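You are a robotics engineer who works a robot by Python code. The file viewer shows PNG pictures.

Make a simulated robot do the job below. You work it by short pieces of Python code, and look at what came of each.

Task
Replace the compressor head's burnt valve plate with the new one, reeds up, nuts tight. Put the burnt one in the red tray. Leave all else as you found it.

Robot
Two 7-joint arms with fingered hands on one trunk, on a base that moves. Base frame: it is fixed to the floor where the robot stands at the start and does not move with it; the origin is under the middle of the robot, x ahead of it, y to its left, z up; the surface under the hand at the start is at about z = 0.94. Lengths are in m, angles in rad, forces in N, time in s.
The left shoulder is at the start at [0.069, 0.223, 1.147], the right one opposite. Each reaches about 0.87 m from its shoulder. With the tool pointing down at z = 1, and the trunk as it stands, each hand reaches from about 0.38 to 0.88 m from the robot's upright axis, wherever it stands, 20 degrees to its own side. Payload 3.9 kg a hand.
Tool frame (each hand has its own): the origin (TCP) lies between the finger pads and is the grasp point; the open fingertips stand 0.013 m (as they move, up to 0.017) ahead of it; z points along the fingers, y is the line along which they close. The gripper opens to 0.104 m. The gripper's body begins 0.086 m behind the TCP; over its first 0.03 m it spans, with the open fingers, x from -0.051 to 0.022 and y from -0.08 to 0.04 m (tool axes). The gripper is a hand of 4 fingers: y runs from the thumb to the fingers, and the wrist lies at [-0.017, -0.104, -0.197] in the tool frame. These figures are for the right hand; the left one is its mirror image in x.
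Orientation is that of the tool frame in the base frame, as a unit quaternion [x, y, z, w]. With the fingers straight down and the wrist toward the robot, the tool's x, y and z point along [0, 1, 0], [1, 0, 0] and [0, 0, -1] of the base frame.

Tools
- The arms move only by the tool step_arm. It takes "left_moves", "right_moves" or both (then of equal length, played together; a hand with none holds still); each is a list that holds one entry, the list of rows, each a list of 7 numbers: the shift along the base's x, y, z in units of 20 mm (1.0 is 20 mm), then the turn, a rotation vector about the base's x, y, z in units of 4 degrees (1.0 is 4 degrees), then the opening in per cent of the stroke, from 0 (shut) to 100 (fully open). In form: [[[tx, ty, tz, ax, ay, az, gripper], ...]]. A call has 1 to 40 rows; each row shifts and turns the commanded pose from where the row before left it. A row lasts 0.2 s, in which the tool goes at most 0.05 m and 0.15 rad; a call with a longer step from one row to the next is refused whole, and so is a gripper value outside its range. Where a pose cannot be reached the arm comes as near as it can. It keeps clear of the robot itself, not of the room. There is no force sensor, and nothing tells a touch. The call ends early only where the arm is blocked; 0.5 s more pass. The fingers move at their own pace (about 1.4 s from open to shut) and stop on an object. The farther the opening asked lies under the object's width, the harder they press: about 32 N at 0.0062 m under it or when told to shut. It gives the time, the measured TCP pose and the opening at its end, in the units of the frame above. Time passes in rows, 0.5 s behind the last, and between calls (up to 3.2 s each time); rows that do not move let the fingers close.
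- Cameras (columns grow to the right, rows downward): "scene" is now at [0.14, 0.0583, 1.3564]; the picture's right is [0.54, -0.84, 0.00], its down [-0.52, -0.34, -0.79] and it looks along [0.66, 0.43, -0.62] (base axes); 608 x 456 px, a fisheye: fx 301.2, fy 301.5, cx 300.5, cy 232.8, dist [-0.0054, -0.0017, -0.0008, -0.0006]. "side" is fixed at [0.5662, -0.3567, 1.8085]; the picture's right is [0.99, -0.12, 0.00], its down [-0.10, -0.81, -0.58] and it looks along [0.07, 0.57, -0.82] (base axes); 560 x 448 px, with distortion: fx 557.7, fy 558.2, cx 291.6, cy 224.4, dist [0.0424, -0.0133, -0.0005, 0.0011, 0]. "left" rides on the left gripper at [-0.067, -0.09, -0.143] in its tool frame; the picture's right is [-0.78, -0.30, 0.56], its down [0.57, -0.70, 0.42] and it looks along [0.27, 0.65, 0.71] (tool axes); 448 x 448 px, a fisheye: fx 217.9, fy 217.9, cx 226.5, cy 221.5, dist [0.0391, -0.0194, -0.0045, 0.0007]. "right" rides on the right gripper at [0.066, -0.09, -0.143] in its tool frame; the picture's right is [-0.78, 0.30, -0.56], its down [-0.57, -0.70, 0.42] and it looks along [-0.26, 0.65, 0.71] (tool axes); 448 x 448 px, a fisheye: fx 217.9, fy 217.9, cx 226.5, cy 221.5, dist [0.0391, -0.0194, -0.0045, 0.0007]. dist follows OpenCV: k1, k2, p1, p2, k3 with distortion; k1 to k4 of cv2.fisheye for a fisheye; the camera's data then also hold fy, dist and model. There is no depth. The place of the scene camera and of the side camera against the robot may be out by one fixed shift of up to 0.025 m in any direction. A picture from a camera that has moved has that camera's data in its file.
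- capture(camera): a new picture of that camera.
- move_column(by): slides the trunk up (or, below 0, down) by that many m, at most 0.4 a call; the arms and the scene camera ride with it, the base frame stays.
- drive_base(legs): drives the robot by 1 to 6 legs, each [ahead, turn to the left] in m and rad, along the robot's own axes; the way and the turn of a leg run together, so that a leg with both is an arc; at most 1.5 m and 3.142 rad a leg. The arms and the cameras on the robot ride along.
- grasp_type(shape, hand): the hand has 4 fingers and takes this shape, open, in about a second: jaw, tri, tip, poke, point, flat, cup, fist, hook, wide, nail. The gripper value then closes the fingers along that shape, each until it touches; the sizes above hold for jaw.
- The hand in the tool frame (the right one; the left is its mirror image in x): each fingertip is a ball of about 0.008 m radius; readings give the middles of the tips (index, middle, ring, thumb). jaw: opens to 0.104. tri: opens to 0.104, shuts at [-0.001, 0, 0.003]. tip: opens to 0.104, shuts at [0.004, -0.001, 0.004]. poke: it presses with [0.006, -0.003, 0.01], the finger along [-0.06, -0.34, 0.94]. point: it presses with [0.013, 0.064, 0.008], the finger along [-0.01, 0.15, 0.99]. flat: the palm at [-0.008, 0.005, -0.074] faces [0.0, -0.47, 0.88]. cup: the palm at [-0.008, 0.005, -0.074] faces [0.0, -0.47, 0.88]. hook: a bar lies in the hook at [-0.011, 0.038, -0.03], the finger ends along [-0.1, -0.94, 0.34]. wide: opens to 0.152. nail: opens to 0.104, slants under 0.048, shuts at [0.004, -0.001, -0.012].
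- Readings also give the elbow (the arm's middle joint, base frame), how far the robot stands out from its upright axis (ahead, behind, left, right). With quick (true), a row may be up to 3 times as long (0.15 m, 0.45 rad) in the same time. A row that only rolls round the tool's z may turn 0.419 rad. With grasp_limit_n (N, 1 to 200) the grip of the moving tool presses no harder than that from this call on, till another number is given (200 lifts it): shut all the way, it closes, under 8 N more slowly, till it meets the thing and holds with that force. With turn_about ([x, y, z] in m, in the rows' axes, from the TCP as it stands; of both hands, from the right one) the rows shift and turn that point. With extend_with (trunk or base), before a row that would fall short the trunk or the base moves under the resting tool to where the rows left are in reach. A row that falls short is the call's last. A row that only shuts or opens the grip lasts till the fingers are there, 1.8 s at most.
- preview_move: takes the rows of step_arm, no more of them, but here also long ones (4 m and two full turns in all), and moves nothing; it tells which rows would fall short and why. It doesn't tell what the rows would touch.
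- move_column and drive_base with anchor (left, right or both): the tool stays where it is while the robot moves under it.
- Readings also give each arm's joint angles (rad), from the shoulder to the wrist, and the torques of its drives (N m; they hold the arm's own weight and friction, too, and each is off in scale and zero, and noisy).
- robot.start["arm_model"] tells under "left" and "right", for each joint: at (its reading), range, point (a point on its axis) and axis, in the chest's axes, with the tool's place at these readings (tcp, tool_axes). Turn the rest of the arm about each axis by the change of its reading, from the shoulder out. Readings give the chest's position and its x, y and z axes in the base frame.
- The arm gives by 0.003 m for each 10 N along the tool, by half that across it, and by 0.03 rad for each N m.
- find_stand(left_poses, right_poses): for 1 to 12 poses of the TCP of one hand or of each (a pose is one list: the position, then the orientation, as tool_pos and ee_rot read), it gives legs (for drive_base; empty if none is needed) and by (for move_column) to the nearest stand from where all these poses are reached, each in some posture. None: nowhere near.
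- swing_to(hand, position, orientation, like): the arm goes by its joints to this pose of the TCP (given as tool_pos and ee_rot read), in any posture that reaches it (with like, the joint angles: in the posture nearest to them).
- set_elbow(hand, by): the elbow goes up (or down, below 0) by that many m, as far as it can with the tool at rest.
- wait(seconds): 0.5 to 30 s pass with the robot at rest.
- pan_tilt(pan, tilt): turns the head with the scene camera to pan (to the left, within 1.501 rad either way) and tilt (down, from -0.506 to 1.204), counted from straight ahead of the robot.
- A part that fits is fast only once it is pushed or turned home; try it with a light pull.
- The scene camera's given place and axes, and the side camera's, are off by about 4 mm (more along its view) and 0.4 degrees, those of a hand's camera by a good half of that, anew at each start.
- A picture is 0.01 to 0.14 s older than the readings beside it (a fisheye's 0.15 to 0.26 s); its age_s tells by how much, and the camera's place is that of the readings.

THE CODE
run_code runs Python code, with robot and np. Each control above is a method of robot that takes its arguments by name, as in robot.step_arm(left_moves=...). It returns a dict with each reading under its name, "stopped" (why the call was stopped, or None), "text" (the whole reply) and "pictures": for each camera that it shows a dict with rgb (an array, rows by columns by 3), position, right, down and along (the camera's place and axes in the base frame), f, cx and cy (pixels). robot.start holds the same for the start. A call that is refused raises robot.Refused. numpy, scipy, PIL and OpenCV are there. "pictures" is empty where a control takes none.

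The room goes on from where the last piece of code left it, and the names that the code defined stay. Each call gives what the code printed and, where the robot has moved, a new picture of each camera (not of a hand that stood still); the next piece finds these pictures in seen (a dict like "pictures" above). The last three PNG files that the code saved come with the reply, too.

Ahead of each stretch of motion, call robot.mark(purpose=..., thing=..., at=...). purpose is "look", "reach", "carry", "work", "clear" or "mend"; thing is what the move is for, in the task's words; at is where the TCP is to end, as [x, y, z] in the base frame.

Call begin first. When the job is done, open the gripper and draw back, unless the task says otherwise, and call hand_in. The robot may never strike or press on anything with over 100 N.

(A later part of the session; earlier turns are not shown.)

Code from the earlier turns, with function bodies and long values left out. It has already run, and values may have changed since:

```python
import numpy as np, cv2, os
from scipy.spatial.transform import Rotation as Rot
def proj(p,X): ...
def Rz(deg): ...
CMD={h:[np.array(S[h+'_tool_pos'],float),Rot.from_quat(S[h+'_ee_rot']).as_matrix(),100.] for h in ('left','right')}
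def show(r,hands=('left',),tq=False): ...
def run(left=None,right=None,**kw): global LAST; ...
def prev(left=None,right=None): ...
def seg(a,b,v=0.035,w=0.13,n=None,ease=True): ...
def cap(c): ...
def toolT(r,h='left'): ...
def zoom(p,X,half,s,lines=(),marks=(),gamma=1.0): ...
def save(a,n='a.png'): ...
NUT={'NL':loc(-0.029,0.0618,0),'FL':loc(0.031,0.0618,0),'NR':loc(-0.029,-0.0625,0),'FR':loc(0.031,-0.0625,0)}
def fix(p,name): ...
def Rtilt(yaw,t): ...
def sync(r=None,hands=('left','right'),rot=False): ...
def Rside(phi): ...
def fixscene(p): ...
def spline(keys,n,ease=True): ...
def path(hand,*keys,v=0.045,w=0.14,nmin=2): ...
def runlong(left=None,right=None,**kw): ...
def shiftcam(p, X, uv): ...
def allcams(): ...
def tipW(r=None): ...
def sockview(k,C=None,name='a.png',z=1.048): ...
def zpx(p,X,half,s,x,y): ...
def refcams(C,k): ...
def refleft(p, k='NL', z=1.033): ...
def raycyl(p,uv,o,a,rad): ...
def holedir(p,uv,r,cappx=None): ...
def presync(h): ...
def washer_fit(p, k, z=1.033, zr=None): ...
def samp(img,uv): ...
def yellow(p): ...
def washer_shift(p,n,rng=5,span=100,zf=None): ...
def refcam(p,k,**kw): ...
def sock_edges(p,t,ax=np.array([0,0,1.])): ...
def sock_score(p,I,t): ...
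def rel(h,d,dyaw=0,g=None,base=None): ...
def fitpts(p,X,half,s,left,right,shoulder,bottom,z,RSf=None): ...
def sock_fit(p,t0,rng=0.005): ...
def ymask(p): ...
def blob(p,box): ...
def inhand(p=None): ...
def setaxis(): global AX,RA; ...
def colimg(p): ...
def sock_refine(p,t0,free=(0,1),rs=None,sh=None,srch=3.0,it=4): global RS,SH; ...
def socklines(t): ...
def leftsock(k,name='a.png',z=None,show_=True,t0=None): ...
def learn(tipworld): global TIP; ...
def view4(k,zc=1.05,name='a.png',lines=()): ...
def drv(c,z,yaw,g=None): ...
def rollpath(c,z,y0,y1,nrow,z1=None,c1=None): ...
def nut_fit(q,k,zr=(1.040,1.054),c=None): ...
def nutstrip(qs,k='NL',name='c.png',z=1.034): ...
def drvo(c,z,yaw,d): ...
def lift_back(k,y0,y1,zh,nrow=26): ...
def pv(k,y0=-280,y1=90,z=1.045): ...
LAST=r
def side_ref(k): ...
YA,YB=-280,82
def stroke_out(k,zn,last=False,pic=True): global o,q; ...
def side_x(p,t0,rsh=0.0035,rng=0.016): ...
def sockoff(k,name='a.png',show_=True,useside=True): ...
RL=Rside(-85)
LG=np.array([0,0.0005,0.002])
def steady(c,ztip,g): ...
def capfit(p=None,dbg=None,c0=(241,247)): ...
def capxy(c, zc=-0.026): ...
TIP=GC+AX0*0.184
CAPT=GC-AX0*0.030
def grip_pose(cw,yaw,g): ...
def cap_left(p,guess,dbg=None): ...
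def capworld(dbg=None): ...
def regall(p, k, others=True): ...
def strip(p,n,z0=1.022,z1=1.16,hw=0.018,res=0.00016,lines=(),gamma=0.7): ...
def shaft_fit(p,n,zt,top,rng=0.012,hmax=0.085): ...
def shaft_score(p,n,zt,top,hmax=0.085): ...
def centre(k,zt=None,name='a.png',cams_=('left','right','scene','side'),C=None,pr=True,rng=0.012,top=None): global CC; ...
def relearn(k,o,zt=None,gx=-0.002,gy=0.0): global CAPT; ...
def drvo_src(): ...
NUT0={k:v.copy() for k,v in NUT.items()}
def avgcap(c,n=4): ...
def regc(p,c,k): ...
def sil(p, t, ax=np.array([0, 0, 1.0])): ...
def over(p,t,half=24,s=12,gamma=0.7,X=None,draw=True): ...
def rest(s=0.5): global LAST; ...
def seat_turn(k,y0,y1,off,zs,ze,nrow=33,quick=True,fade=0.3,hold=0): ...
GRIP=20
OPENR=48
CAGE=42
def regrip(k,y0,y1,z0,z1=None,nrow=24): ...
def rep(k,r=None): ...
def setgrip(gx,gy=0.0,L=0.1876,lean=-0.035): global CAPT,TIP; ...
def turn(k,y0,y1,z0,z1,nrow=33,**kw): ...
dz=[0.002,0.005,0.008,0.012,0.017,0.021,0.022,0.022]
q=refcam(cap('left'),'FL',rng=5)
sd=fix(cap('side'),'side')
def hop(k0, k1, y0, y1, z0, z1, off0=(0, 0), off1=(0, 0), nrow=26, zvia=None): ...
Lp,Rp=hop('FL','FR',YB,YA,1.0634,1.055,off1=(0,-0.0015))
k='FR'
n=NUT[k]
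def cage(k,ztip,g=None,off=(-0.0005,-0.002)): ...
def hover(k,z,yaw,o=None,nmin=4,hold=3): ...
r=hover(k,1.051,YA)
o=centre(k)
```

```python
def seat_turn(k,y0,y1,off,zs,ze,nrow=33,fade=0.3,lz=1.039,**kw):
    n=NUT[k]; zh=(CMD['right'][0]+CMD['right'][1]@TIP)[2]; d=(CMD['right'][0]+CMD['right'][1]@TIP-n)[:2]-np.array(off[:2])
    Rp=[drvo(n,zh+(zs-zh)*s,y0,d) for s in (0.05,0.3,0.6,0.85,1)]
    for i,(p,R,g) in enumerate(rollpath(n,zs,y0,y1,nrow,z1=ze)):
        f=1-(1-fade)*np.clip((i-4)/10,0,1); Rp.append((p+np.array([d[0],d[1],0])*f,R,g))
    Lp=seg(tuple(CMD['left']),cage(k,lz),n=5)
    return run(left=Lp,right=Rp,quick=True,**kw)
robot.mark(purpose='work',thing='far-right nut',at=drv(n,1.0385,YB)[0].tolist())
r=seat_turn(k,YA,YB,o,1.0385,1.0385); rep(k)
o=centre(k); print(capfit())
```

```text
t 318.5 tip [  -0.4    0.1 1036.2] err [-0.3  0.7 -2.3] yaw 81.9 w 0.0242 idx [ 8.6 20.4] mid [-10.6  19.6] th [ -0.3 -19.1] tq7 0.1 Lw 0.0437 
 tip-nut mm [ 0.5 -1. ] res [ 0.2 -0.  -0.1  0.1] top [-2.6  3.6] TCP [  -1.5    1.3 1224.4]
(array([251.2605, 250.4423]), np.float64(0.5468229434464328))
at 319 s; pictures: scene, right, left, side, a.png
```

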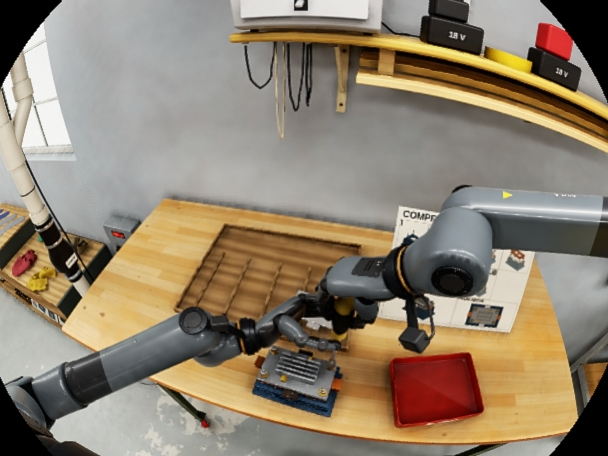

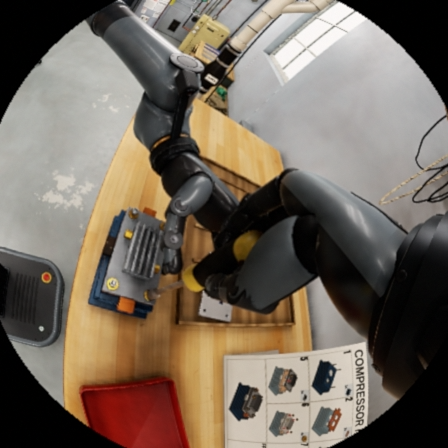

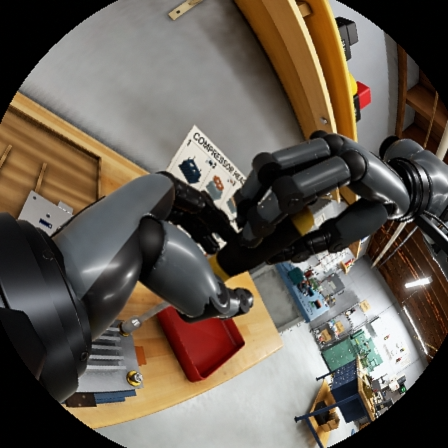

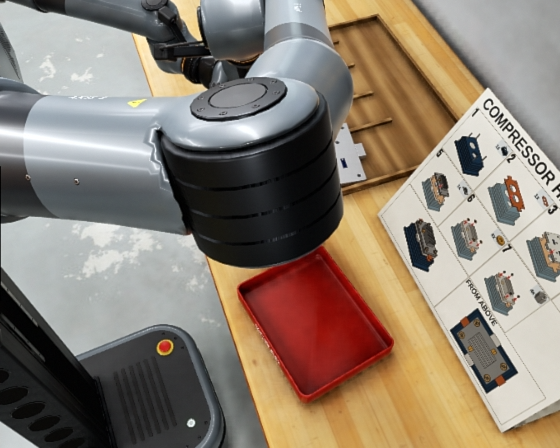

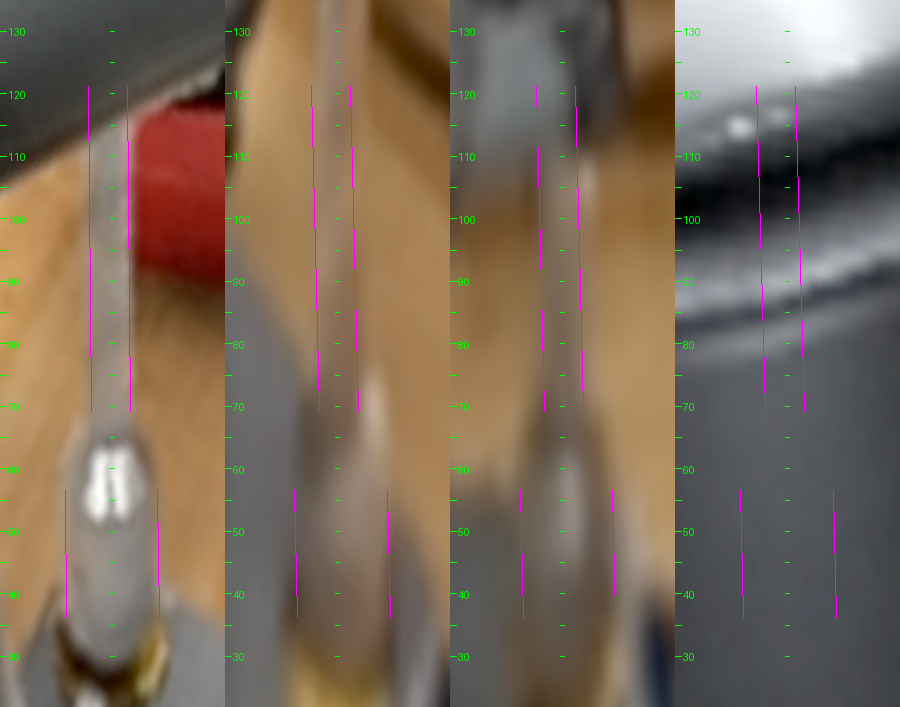

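```python
def hl(k,p=None):
    # height of the bright spot on the socket's cone in the left picture, as if it stood on the stud's axis
    q=regc(cap('left') if p is None else p,'left',k); n=NUT[k]; d=n-q['position']; e=np.cross(d,[0,0,1.]); e/=np.linalg.norm(e)
    zz=np.arange(1.046,1.10,0.0003); ss=np.arange(-0.006,0.006,0.0003); S,Z=np.meshgrid(ss,zz)
    V=samp(q['rgb'].astype(float).min(2),proj(q,n+S.reshape(-1,1)*e+np.c_[0*Z.ravel(),0*Z.ravel(),Z.ravel()])).reshape(S.shape)
    Wt=np.clip(V-(0.6*V.max()+0.4*np.median(V)),0,None); return round((Wt*Z).sum()/Wt.sum()*1e3-1000,1),round((Wt*S).sum()/Wt.sum()*1e3,1)
print('hl',hl(k))
def cycle(k,y0,y1,za,zb,zc,nrow=33,yfrom=None,pic=None):
    setgrip(0.0)
    r=regrip(k,y1 if yfrom is None else yfrom,y0,za,zb); rep(k); print('  hl',hl(k),'cap',np.round(capfit()[0],1))
    if r['stopped'] or not 0.019<r['right_width']<0.028: return False
    r=turn(k,y0,y1,zb,zc,nrow=nrow); rep(k); h=hl(k); print('  hl',h,'cap',np.round(capfit()[0],1))
    return not r['stopped'] and abs(h[1])<2.5
robot.mark(purpose='work',thing='far-right nut',at=drv(n,1.0395,YB)[0].tolist())
ok=cycle(k,YA,YB,1.0385,1.0382,1.0395)
if ok: ok=cycle(k,YA,YB,1.0395,1.0388,1.040)
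o=centre(k,cams_=('left','right','scene'))
```

```text
hl (np.float64(57.9), np.float64(-0.7))
 t 328.6 tip [  -1.6   -1.  1035.9] err [-0.9 -0.1 -2.3] yaw 79.9 w 0.0246 idx [ 8.6 20.4] mid [-10.6  19.6] th [ -0.3 -19.1] tq7 0.05 Lw 0.0431 
  hl (np.float64(57.6), np.float64(0.1)) cap [250.1 247.5]
 t 335.9 tip [  -0.6   -4.  1036.6] err [-2.1 -1.8 -2.9] yaw 79.7 w 0.0254 idx [ 9.5 20.5] mid [-11.4  18.7] th [  1.3 -17.7] tq7 0.11 Lw 0.0431 
  hl (np.float64(56.6), np.float64(-0.5)) cap [249.8 247.9]
 t 346.6 tip [  -0.1   -1.  1036.6] err [-0.8 -0.  -2.2] yaw 77.5 w 0.0242 idx [ 8.7 20. ] mid [-10.6  18.6] th [  0.5 -20. ] tq7 0.09 Lw 0.0432 
  hl (np.float64(56.6), np.float64(0.1)) cap [249.1 249.2]
 t 353.8 tip [   0.4   -1.3 1038.4] err [-0.8  0.1 -1.6] yaw 79.6 w 0.0236 idx [ 8.7 20. ] mid [-10.6  18.6] th [  0.5 -20. ] tq7 0.11 Lw 0.0432 
  hl (np.float64(57.1), np.float64(-1.1)) cap [249.1 249.2]
 tip-nut mm [ 0.5 -0.4] res [-0.2 -0.3  0.7] top [-0.4  3.2] TCP [  -0.8    0.1 1226.1]
at 354 s; pictures: scene, right, side, a.png
```

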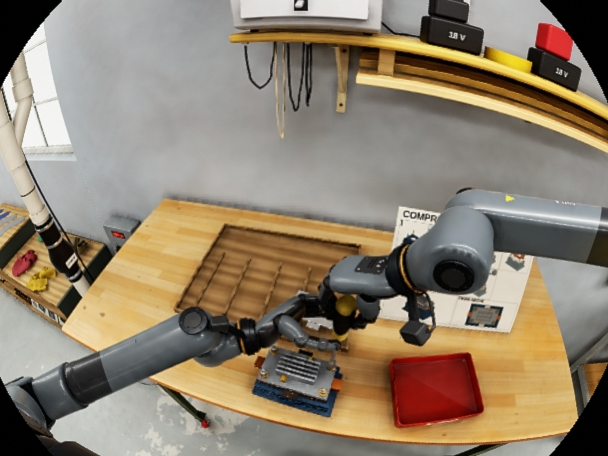

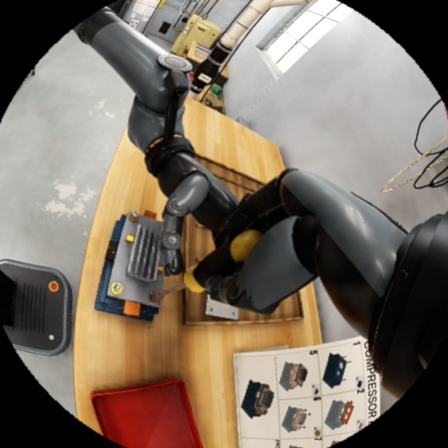

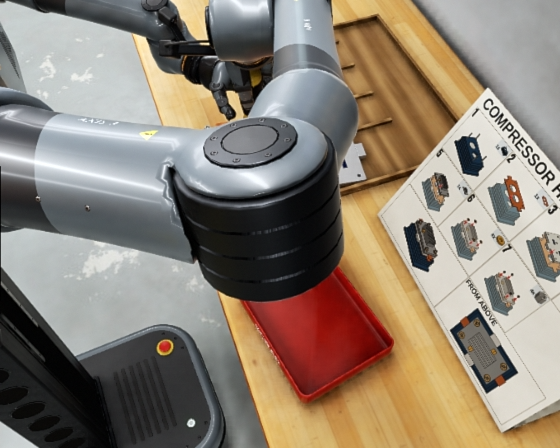

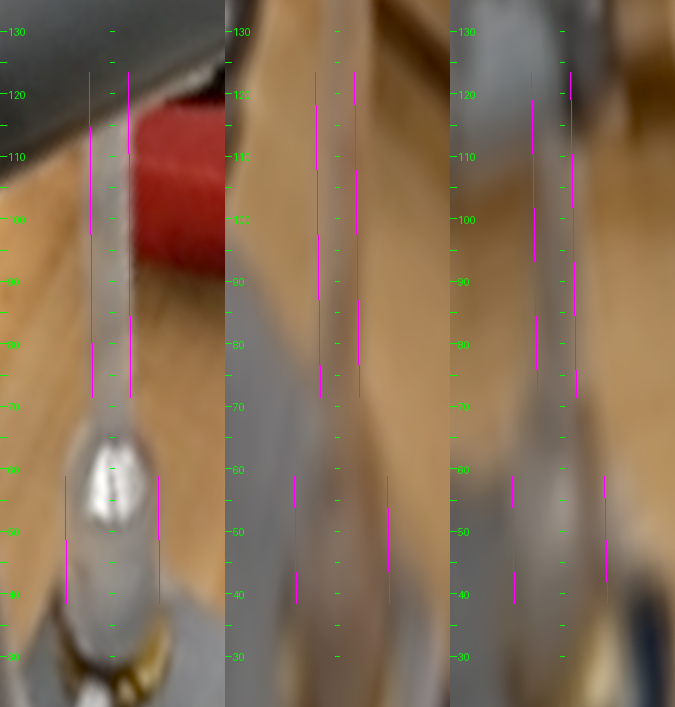

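```python
def syncyaw(h='right'):
    Rm=toolT(LAST,h)[1]; rv=Rot.from_matrix(Rm@CMD[h][1].T).as_rotvec(); print(' rot err',np.round(np.degrees(rv),2))
    a=np.degrees(rv[2])+0.15
    if abs(a)>0.6: CMD[h][1]=Rz(a)@CMD[h][1]
    return a
a=syncyaw(); y_now=YB+a
print(pv(k,-283,77,1.039), LAST["right joints allow a turn about the tool's z of"], LAST['right_joint angles'])
ok=cycle(k,-283,77,1.040,1.0395,1.041,yfrom=y_now); syncyaw()
if ok: ok=cycle(k,-283,77,1.041,1.0403,1.0418); syncyaw()
if ok:
    r=regrip(k,77,-103,1.0418,1.041,nrow=13); rep(k)
    r=turn(k,-103,77,1.041,1.042,nrow=18); rep(k); print(hl(k))
o=centre(k,cams_=('left','right','scene'))
```

```text
rot err [-0.42 -0.36 -2.45]
right hand would fall short: row 2, 3, 4, 5, 6, 7, 8, 9, 10, 11, 12, 13, 14, 15, 16, 17, 18, 19, 20 (row 2: joint 7 at its end (1 is at the shoulder); short by 0.002 m and 0.122 rad; another posture of the arm reaches the last pose; with extend_with the robot looks for a place from which the rows are in reach) [6.109, 0.0] [1.607, 1.279, -1.616, 2.155, -1.538, 0.6, -3.007]
 t 364.5 tip [   0.1   -2.2 1038.2] err [-1.2 -0.  -1.3] yaw 77.3 w 0.0242 idx [ 8.7 20. ] mid [-10.4  20. ] th [  0.8 -18. ] tq7 0.05 Lw 0.0412 
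  hl (np.float64(56.1), np.float64(-0.2)) cap [249.6 249.4]
 t 371.6 tip [   1.8   -1.  1038.6] err [ 0.4  0.4 -2.4] yaw 76.9 w 0.0247 idx [ 8.7 20. ] mid [-10.4  20. ] th [  1.5 -19.1] tq7 0.08 Lw 0.0412 
  hl (np.float64(58.4), np.float64(-0.0)) cap [249.2 249.4]
 rot err [-0.44 -0.41 -0.11]
 t 382.3 tip [   1.4   -0.4 1038.5] err [ 0.4  0.6 -1.8] yaw 76.8 w 0.0239 idx [ 9.  19.2] mid [-11.   18.2] th [ -0.4 -20. ] tq7 0.07 Lw 0.0429 
  hl (np.float64(57.2), np.float64(-0.3)) cap [247.7 250.4]
 t 389.4 tip [  -0.1   -1.5 1042.9] err [-1.1 -0.1  1.1] yaw 76.8 w 0.0229 idx [ 9.  19.2] mid [-11.   18.2] th [ -0.2 -20.3] tq7 0.05 Lw 0.0429 
  hl (np.float64(60.5), np.float64(-1.0)) cap [247.5 250.4]
 rot err [-0.42 -0.3  -0.22]
 t 397.3 tip [  -1.9    0.5 1039.8] err [-0.5 -0.2 -1.2] yaw -103.3 w 0.0257 idx [ 9.6 21.8] mid [-10.5  16.9] th [  0.  -19.3] tq7 0.11 Lw 0.0432 
 t 401.4 tip [   0.9   -0.3 1042. ] err [-0.1  0.7 -0. ] yaw 76.9 w 0.0232 idx [ 8.7 20.9] mid [-10.5  16.9] th [ -0.2 -20.8] tq7 0.04 Lw 0.0435 
(np.float64(58.6), np.float64(-1.0))
 tip-nut mm [ 0.2 -1. ] res [ 0.   0.1 -0.1] top [-2.2  0.8] TCP [  -0.1    0.7 1229.7]
at 402 s; pictures: scene, right, side, a.png
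```

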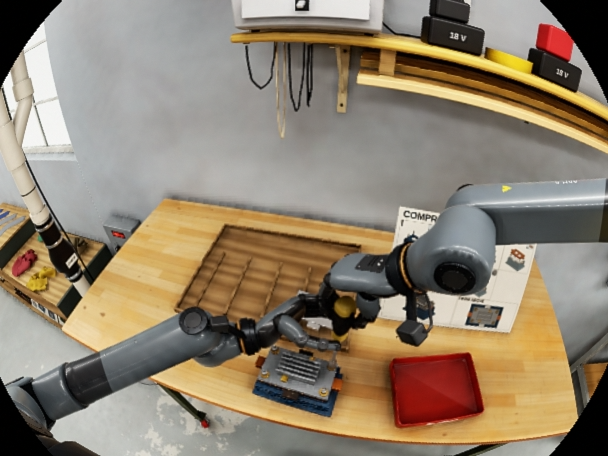

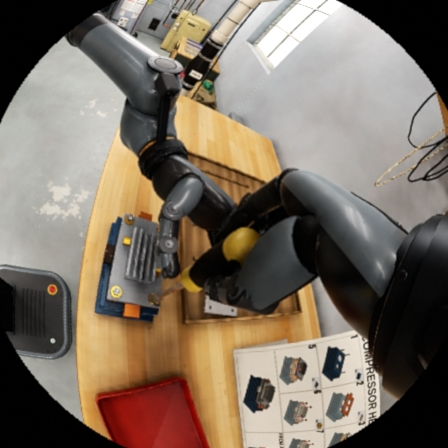

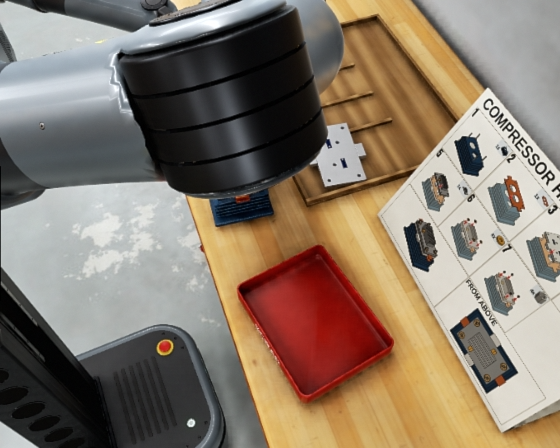

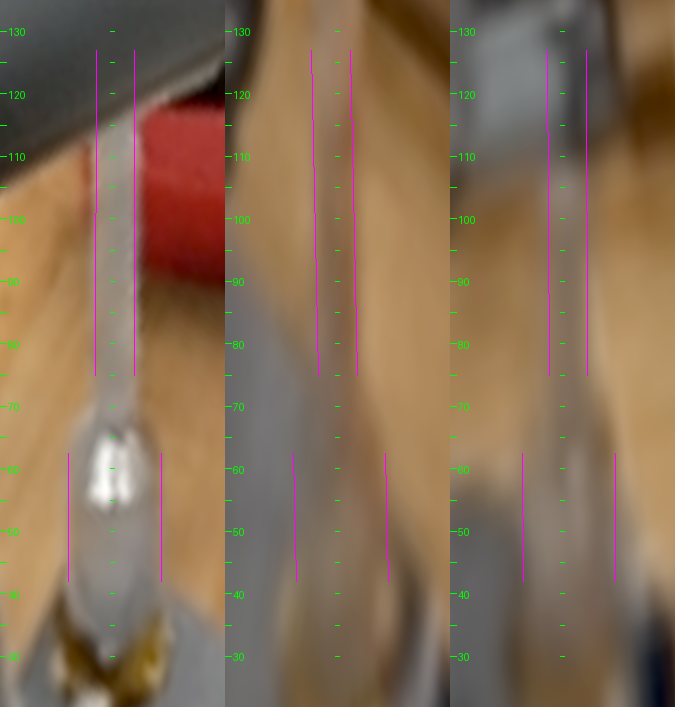

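```python
def liftoff(k,H=0.022):
    presync('right'); dz=np.array([0.002,0.005,0.008,0.012,0.017,0.021,0.022,0.022,0.022])*H/0.022
    robot.mark(purpose='clear',thing=NAME[k]+' nut',at=rel('right',[0,0,H])[0].tolist())
    r=run(left=[rel('left',[0,0,d]) for d in dz],right=[rel('right',[0,0,d]) for d in dz]); rep(k); return r
NAME={'FL':'far-left','FR':'far-right','NL':'near-left','NR':'near-right'}
r=liftoff(k); show(r,('left','right'))
o=centre(k,cams_=('left','right','scene')); print(hl(k),capfit())
q=regc(avgcap('left'),'left',k); qr=regc(avgcap('right'),'right',k)
save(np.vstack([np.hstack([zoom(p,NUT[kk]+[0,0,1.044],22,14,gamma=0.7) for kk in ('FR','NR')]) for p in (q,qr)]),'b.png')
print(nut_fit(q,'FR',(1.039,1.049)),nut_fit(refcam(q,'NR'),'NR',(1.039,1.049)))
```

```text
t 403.6 tip [   0.3   -0.7 1063.4] err [-0.7  0.7 -0.6] yaw 76.9 w 0.0229 idx [ 8.7 20.9] mid [-10.5  16.9] th [  0.7 -20.6] tq7 0.09 Lw 0.0435 
left pos [0.5812 0.2844 1.209 ] err mm [-0.5 -1.2 -2. ] yaw 4.9 rot err [ 0.23  0.01 -0.07] w 0.0435 t 403.6 stop None
right pos [0.5824 0.2835 1.2511] err mm [-0.7  0.7 -0.6] yaw 76.9 rot err [-0.42 -0.3  -0.1 ] w 0.0229 t 403.6 stop None
 tip-nut mm [-0.7 -1.8] res [-0.1 -0.1  0.2] top [-1.4 -2.4] TCP [  -0.7    0.7 1251.1]
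(np.float64(83.8), np.float64(1.2)) (array([241.5598, 246.3037]), np.float64(0.9893175295879056))
(np.float64(1.03956), np.float64(-13.0), np.float64(6.07)) (np.float64(1.04216), np.float64(-1.0), np.float64(12.92))
at 404 s; pictures: scene, right, left, side, a.png, b.png
```

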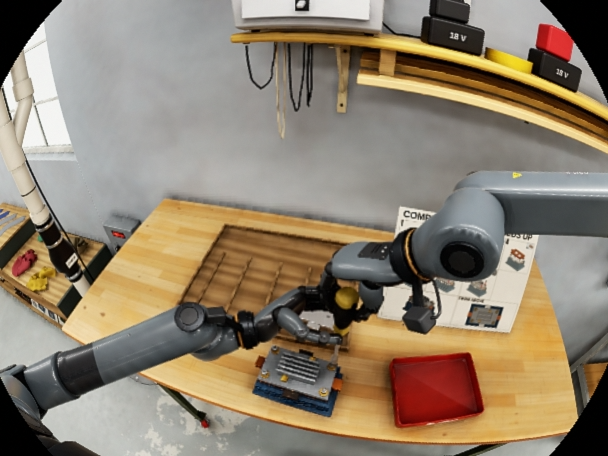

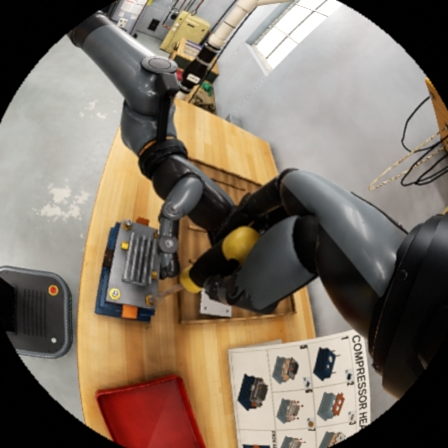

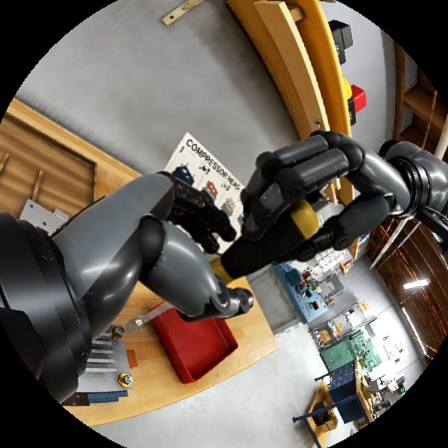

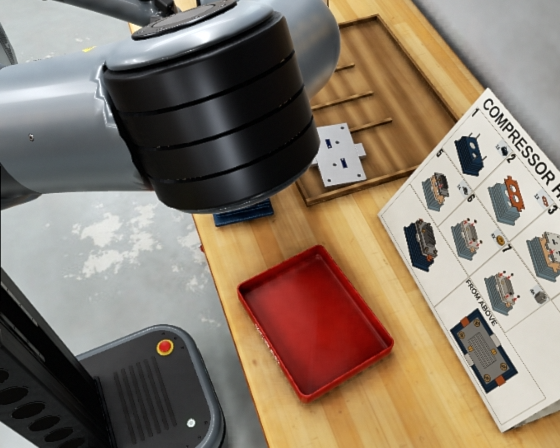

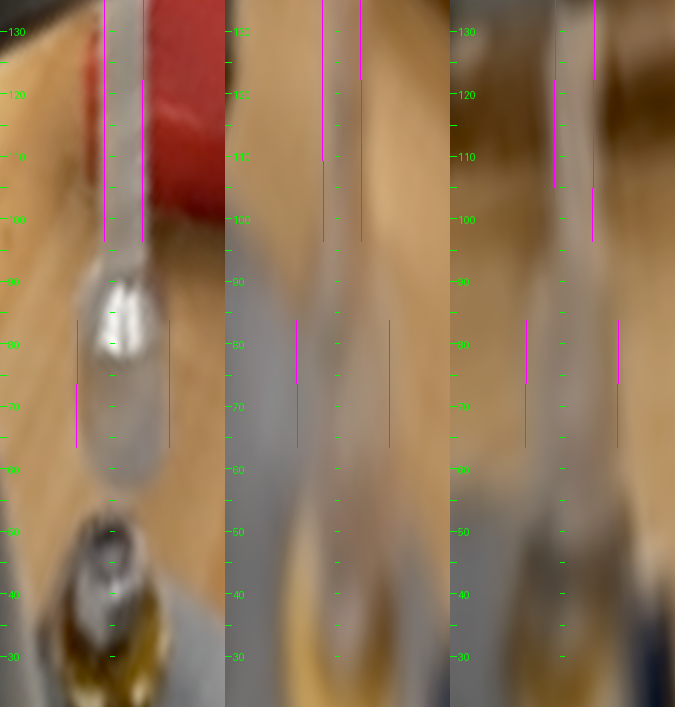

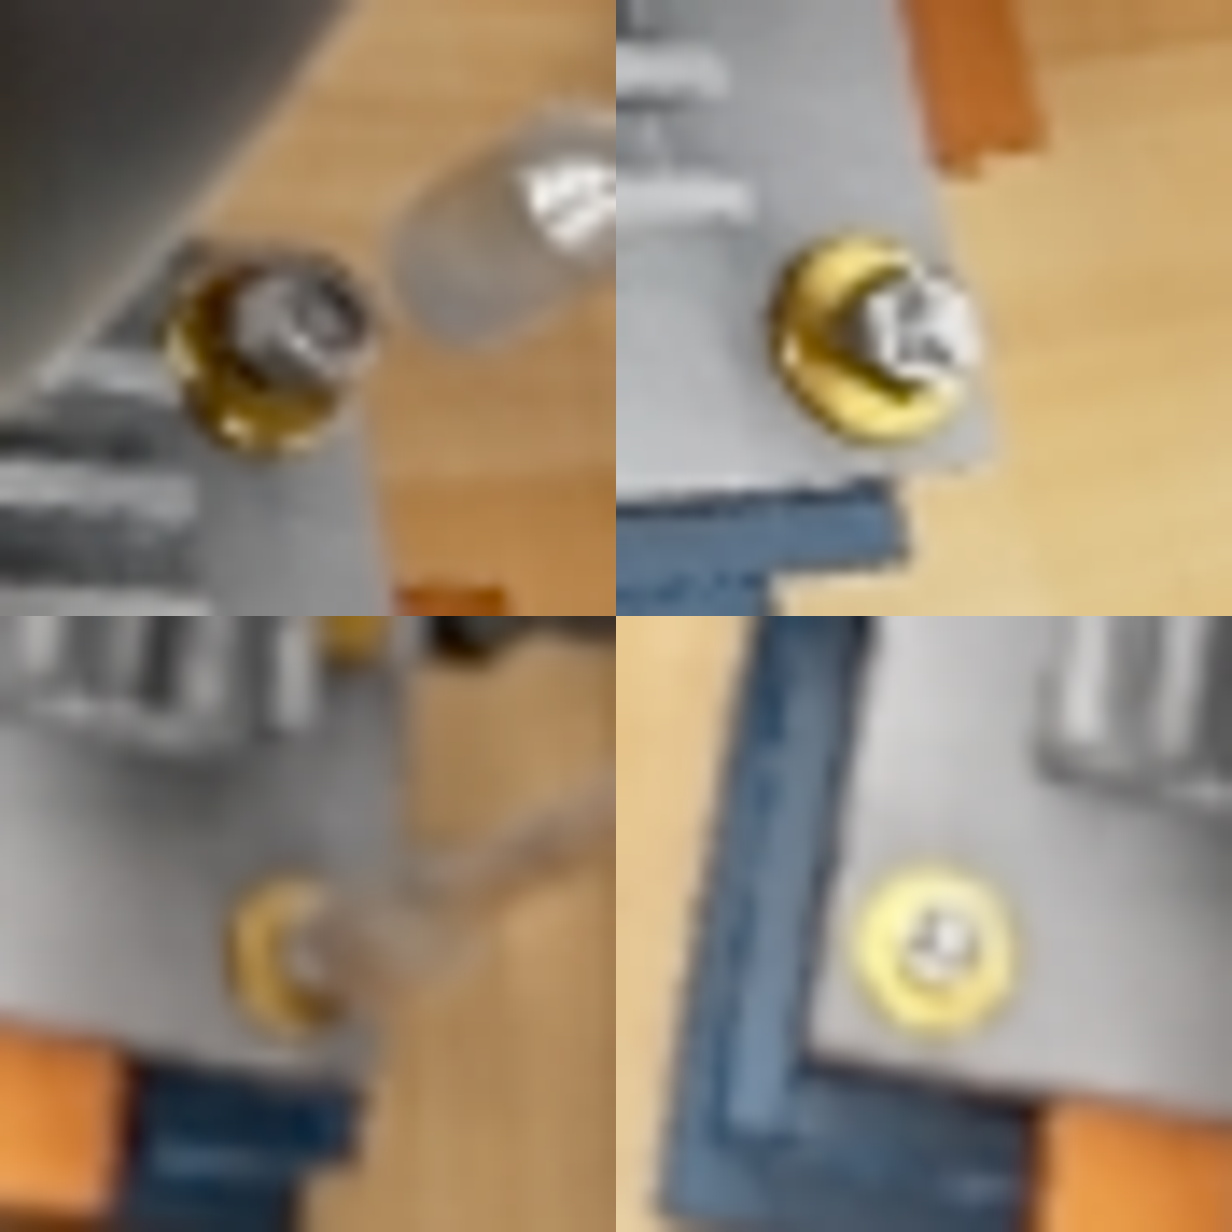

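```python
def fullsync(h='right'):
    Rm=toolT(LAST,h)[1]; print(' rot err',np.round(np.degrees(Rot.from_matrix(Rm@CMD[h][1].T).as_rotvec()),2)); CMD[h][1]=Rz(0.12)@Rm
def hop2(k0,k1,y0,y1,z0,z1,nrow=26,hold=4):
    n0=NUT[k0]; n1=NUT[k1]; presync('right'); p,R,g=CMD['right']; d0=p-drv(n0,z0,y0)[0]; pl=CMD['left'][0]; dl=pl-cage(k0,z0-0.002)[0]
    Rp=[];Lp=[]
    for i in range(1,nrow+1):
        s=i/nrow; a=0.15; e=(s*s/(2*a) if s<a else (s-a/2 if s<1-a else 1-a-(1-s)**2/(2*a)))/(1-a)
        u=min(1,s/0.8); u=3*u*u-2*u**3; v=np.clip((s-0.75)/0.25,0,1); v=3*v*v-2*v**3
        z=z0+(z1-z0)*v; c=n0+(n1-n0)*u; q=drv(c,z,y0+(y1-y0)*e); f=max(0,1-i/6)
        Rp.append((q[0]+d0*f,q[1],GRIP)); L=cage(k0,z-0.002); Lp.append((L[0]+(c-n0)+dl*f,RL,CAGE))
    return Lp+[Lp[-1]]*hold,Rp+[Rp[-1]]*hold
fullsync()
relearn('FR',o,zt=1.061,gx=0.0005,gy=0.0); print(TIP,AX)
for ya in (-280,-276,-272):
    Lp,Rp=hop2('FR','NR',77,ya,1.061,1.051,hold=0); print(ya,prev(Lp,Rp).split('\n')[0][:300])
```

```text
rot err [-0.42 -0.3  -0.1 ]
[ 0.0007 -0.0079  0.19  ] [ 0.001  -0.0416  0.9991]
-280 every row is in reach
-276 every row is in reach
-272 every row is in reach
at 404 s; pictures: scene, side
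```

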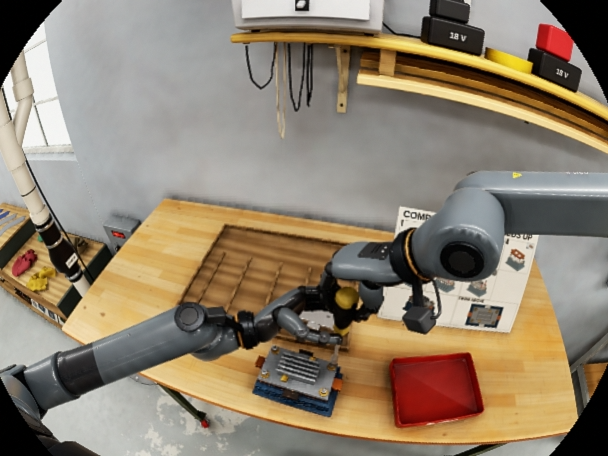

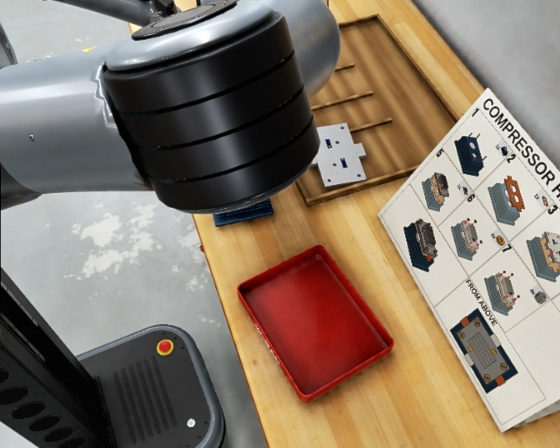

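```python
k='NR'; n=NUT[k]; ya=-278
Lp,Rp=hop2('FR','NR',77,ya,1.061,1.053)
robot.mark(purpose='carry',thing='nut driver',at=Rp[-1][0].tolist())
r=run(left=Lp,right=Rp,quick=True); rep(k); show(r,('left','right'),True)
o=centre(k); print(hl(k),capfit())
for yb in (82,78,74,70): print(yb,pv(k,ya,yb,1.038)[:200])
```

```text
t 410.0 tip [  -2.    -0.6 1053. ] err [-1.6 -0.8 -0. ] yaw 82.1 w 0.0222 idx [ 8.7 20.9] mid [-11.5  15.7] th [  0.1 -20.8] tq7 0.04 Lw 0.0435 
left pos [0.5223 0.2749 1.2012] err mm [-0.2 -1.3  0.2] yaw 4.9 rot err [ 0.23  0.01 -0.07] w 0.0435 t 410.0 stop None
   q [-0.152, 0.988, -0.51, 2.382, 2.176, -0.283, 0.106] tq [4.18, 6.52, 5.32, 7.21, 0.07, 0.12, -0.29] tips [[-0.0089, 0.0306, 0.0037], [0.0112, 0.0305, 0.0043], [0.032, 0.0298, -0.0001], [-0.0003, -0.0319, 0.0031]]
right pos [0.5227 0.2726 1.2431] err mm [-1.6 -0.8 -0. ] yaw 82.1 rot err [0.04 0.11 0.08] w 0.0222 t 410.0 stop None
   q [2.471, 1.086, -2.58, 2.402, -0.614, 0.005, 2.587] tq [10.83, 0.13, 4.88, -3.86, 0.48, -0.85, 0.04] tips [[0.0087, 0.0209, 0.0052], [-0.0115, 0.0157, 0.0036], [-0.03, -0.0043, -0.066], [0.0001, -0.0208, 0.0029]]
 tip-nut mm [ 2.3 -8.3] res [ 0.4 -0.2  0.   0.2] top [-1. -3.] TCP [  -1.1   -0.8 1243.1]
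(np.float64(73.6), np.float64(1.7)) (array([240.5271, 246.7233]), np.float64(0.9772875825286146))
82 every row is in reach
78 every row is in reach
74 every row is in reach
70 every row is in reach
at 410 s; pictures: scene, right, left, side, a.png
```

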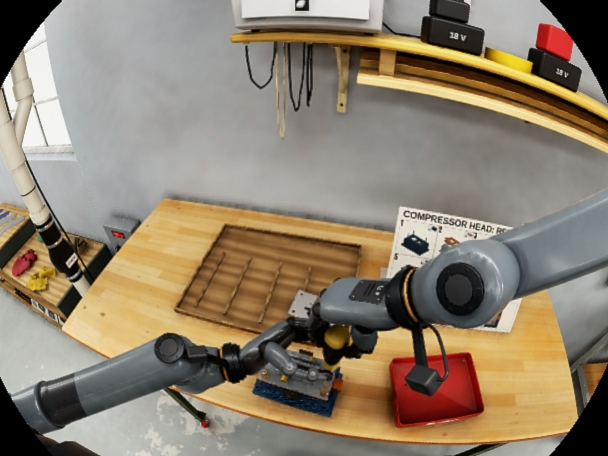

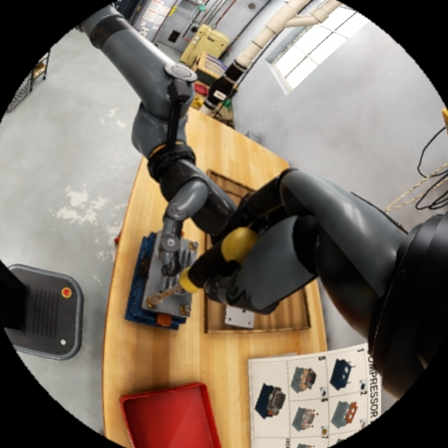

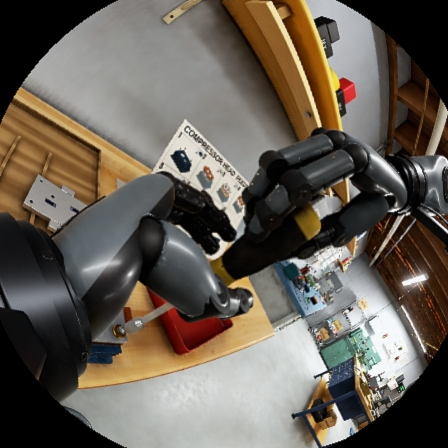

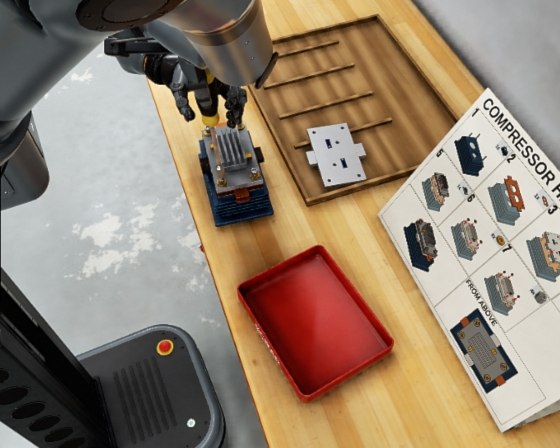

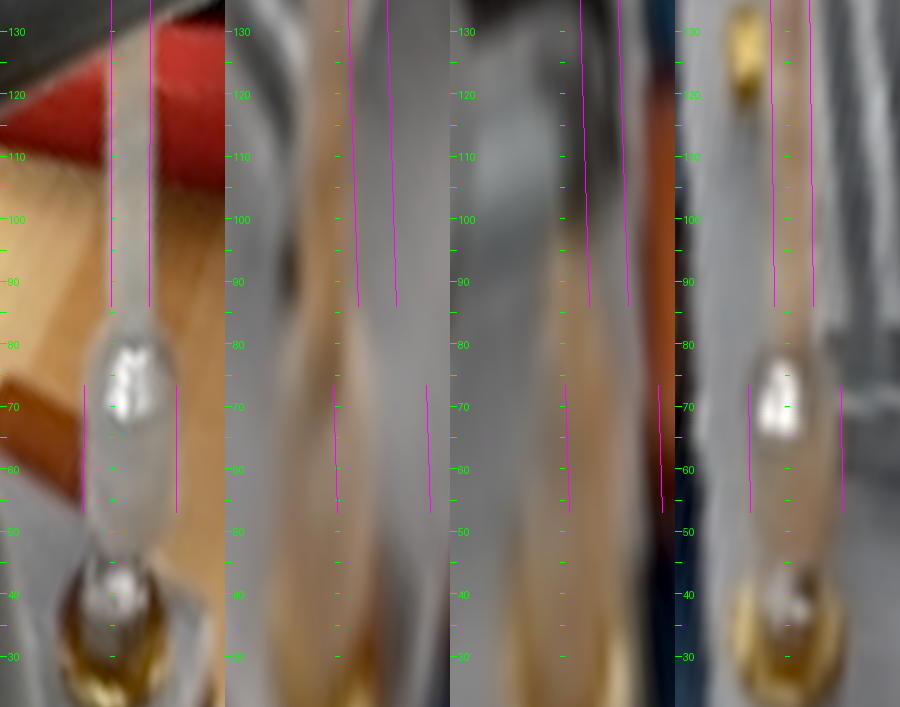

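```python
r=rest(); rep(k)
o=centre(k,rng=0.004); print(hl(k))
```

```text
t 410.5 tip [  -2.    -0.5 1053. ] err [-1.6 -0.7 -0. ] yaw 82.2 w 0.0225 idx [ 8.7 20.9] mid [-12.1  17.3] th [  0.1 -20.8] tq7 0.08 Lw 0.0435 
 tip-nut mm [ 0.7 -1.7] res [ 0.5  0.4 -1.6  0. ] top [-1.1 -3.8] TCP [  -1.1   -0.7 1243.1]
(np.float64(74.7), np.float64(-1.0))
at 410 s; pictures: scene, side, a.png
```

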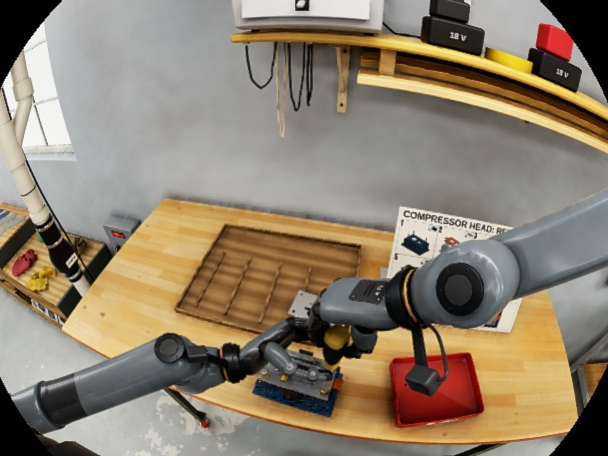

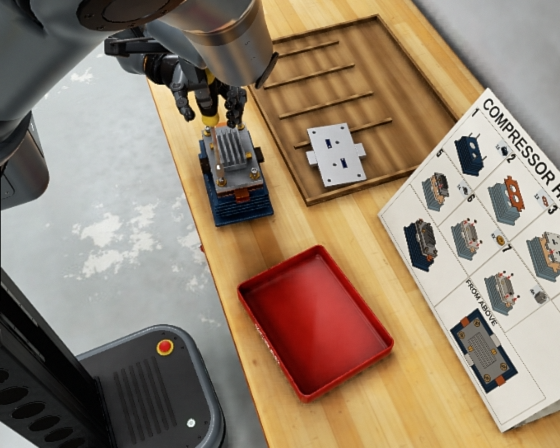

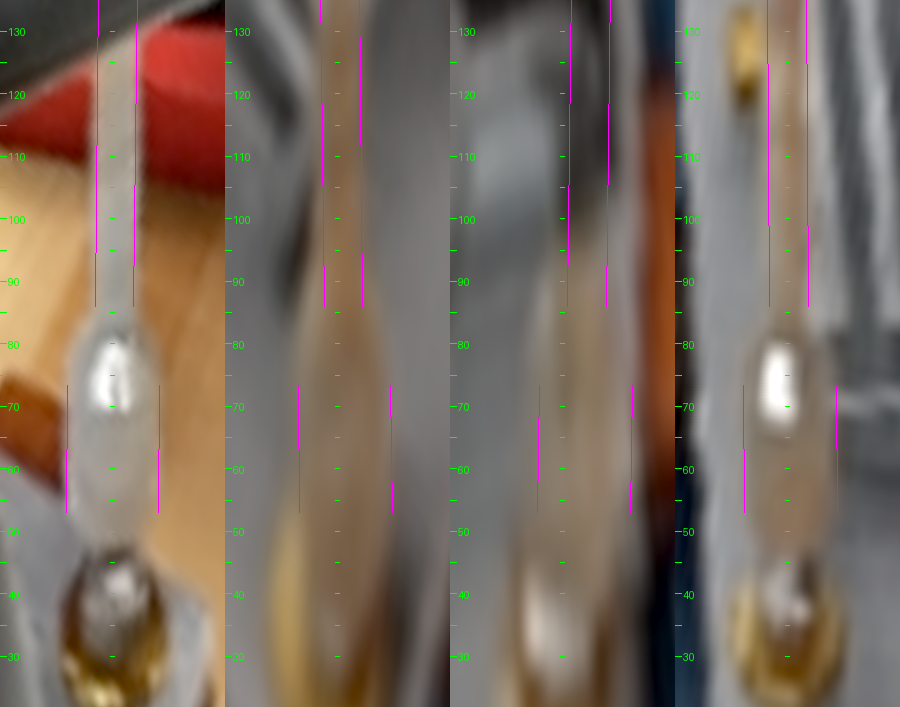

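```python
o=np.array([0.0,-0.0013]); yb=80
robot.mark(purpose='work',thing='near-right nut',at=drv(n,1.038,yb)[0].tolist())
r=seat_turn(k,ya,yb,o,1.038,1.038); rep(k); syncyaw()
o=centre(k,rng=0.006,cams_=('left','right','scene')); print(hl(k),capfit())
```

```text
t 418.6 tip [   0.4    1.8 1037.9] err [-0.2  1.4 -0.1] yaw 79.7 w 0.0214 idx [ 9. 20.] mid [-11.   16.9] th [ -0.2 -19.5] tq7 0.11 Lw 0.0435 
 rot err [ 0.02 -0.19 -0.33]
 tip-nut mm [ 0.7 -0.7] res [ 0.1  0.1 -0.3] top [-3.5 -2.8] TCP [   0.3    1.7 1228. ]
(np.float64(57.5), np.float64(-0.9)) (array([238.7611, 246.8295]), np.float64(0.9980453663794582))
at 419 s; pictures: scene, right, left, side, a.png
```

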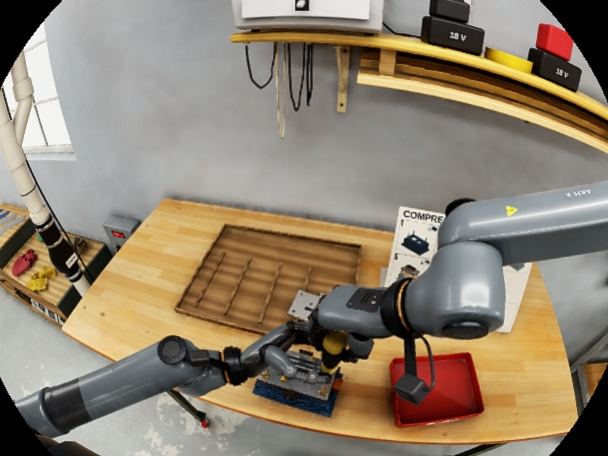

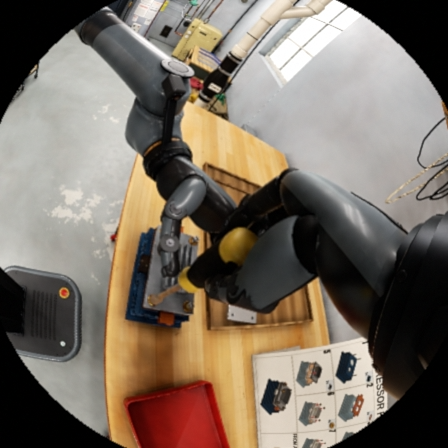

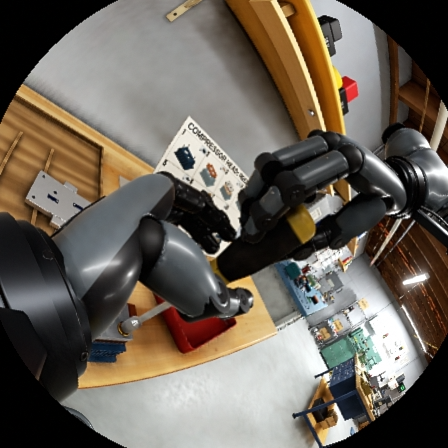

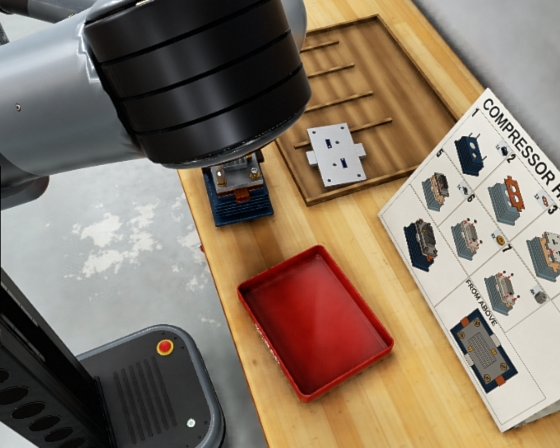

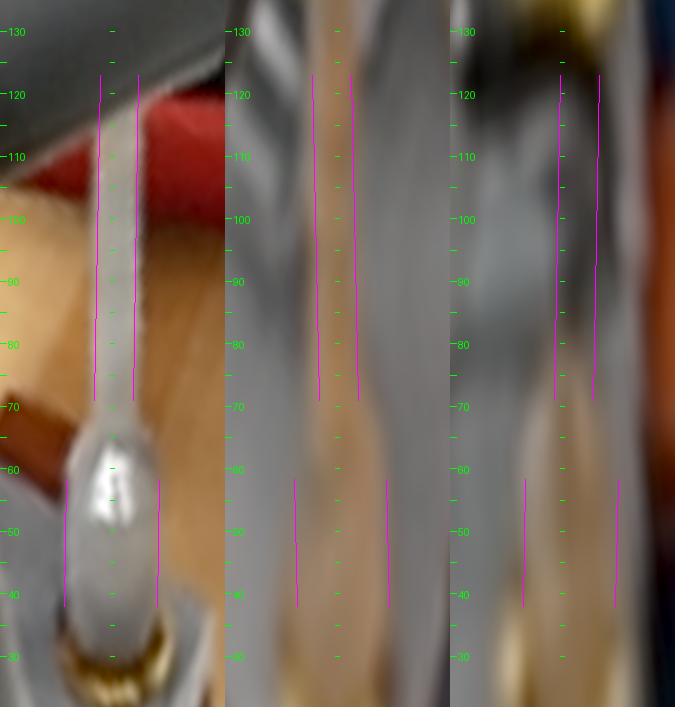

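```python
dbg=[]; X,tc,er,ar=capworld(dbg); print(np.round((X-n)*1e3,1),np.round(tc*1e3,1),er,ar)
C=allcams(); pr,Rr=toolT(LAST,'right')
ax=[np.array([pr+Rr@TIP,pr+Rr@(CAPT+[0,0,-0.01])])]
save(np.vstack([np.hstack(dbg),np.hstack([zoom(C['left'],pr,47,4,ax,gamma=0.55)[:375,:375],zoom(C['scene'],pr,31,6,ax,gamma=0.55)[:375,:375].repeat(1,0) if False else cv2.resize(zoom(C['scene'],pr,31,6,ax,gamma=0.55),(375,375))])]),'a.png')
print(LAST['right_fingertips'])
```

```text
[ -13.5   -5.9 1259.4] [ 12.1  -8.6 -31.8] [[-5.8  2. ]
 [ 0.9 -5.4]] 8.5
[[0.009, 0.02, 0.0039], [-0.011, 0.0169, 0.0043], [-0.0303, -0.005, -0.0629], [-0.0002, -0.0195, 0.0027]]
at 419 s; pictures: a.png
```

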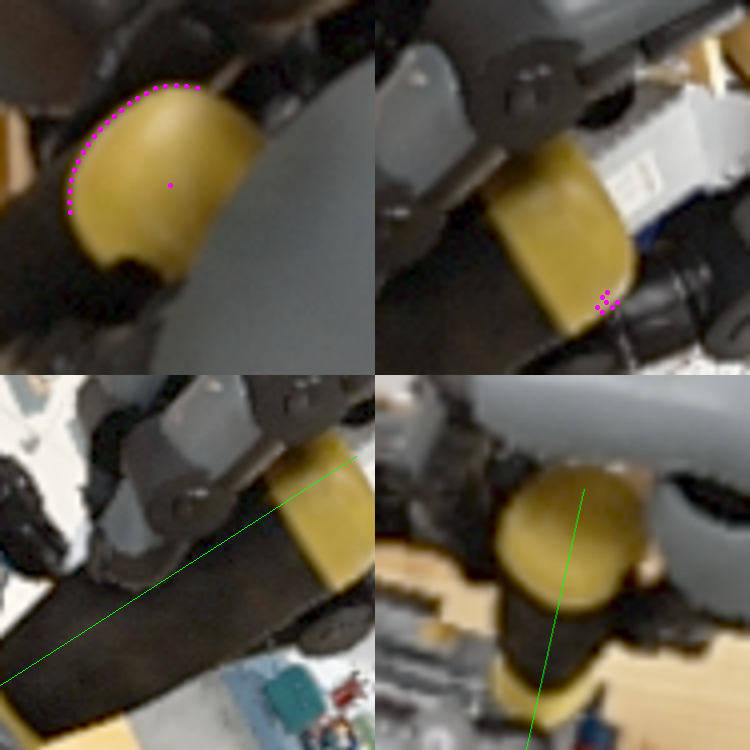

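```python
def regrip(k,y0,y1,z0,z1=None,nrow=24,pre=None):
    n=NUT[k]; z1=z0 if z1 is None else z1; pl,_,_=CMD['left']; presync('right'); p,R,g=CMD['right']; Rp=[];Lp=[]
    if pre is not None:
        p=p+np.array([pre[0],pre[1],0]); Rp=[(p,R,g)]*2; Lp=[tuple(CMD['left'])]*2
    d=p-drv(n,z0,y0)[0]
    Q=[(p,R,g),(p,R,OPENR)]+[(a+d*max(0,1-(i+1)/4),b,OPENR) for i,(a,b,c) in enumerate(rollpath(n,z0,y0,y1,nrow,z1=z1))]
    e=drv(n,z1,y1); Q+=[(e[0],e[1],OPENR-12),e,e,e]
    return run(left=Lp+[(pl,RL,0)]*(len(Q)-1)+[(pl,RL,CAGE)],right=Rp+Q,quick=True)
setgrip(0.0,L=0.189)
robot.mark(purpose='work',thing='near-right nut',at=drv(n,1.039,yb)[0].tolist())
r=regrip(k,yb,ya,1.0385,1.038,pre=(0.005,-0.001)); rep(k); print('  hl',hl(k),'cap',np.round(capfit()[0],1)); syncyaw()
o=centre(k,rng=0.004)
```

```text
t 429.3 tip [  -1.7    0.7 1039.2] err [-0.8  0.5  1.2] yaw 81.7 w 0.0252 idx [ 8.9 21.2] mid [-11.   19.5] th [  0.  -18.3] tq7 0.08 Lw 0.0435 
  hl (np.float64(57.6), np.float64(-0.9)) cap [243.  247.6]
 rot err [ 0.08  0.25 -0.26]
 tip-nut mm [ 0.2 -0.7] res [ 0.5 -0.1 -0.2  0.2] top [ 1.2 -3.4] TCP [  -0.8    0.5 1228.3]
at 429 s; pictures: scene, right, side, a.png
```

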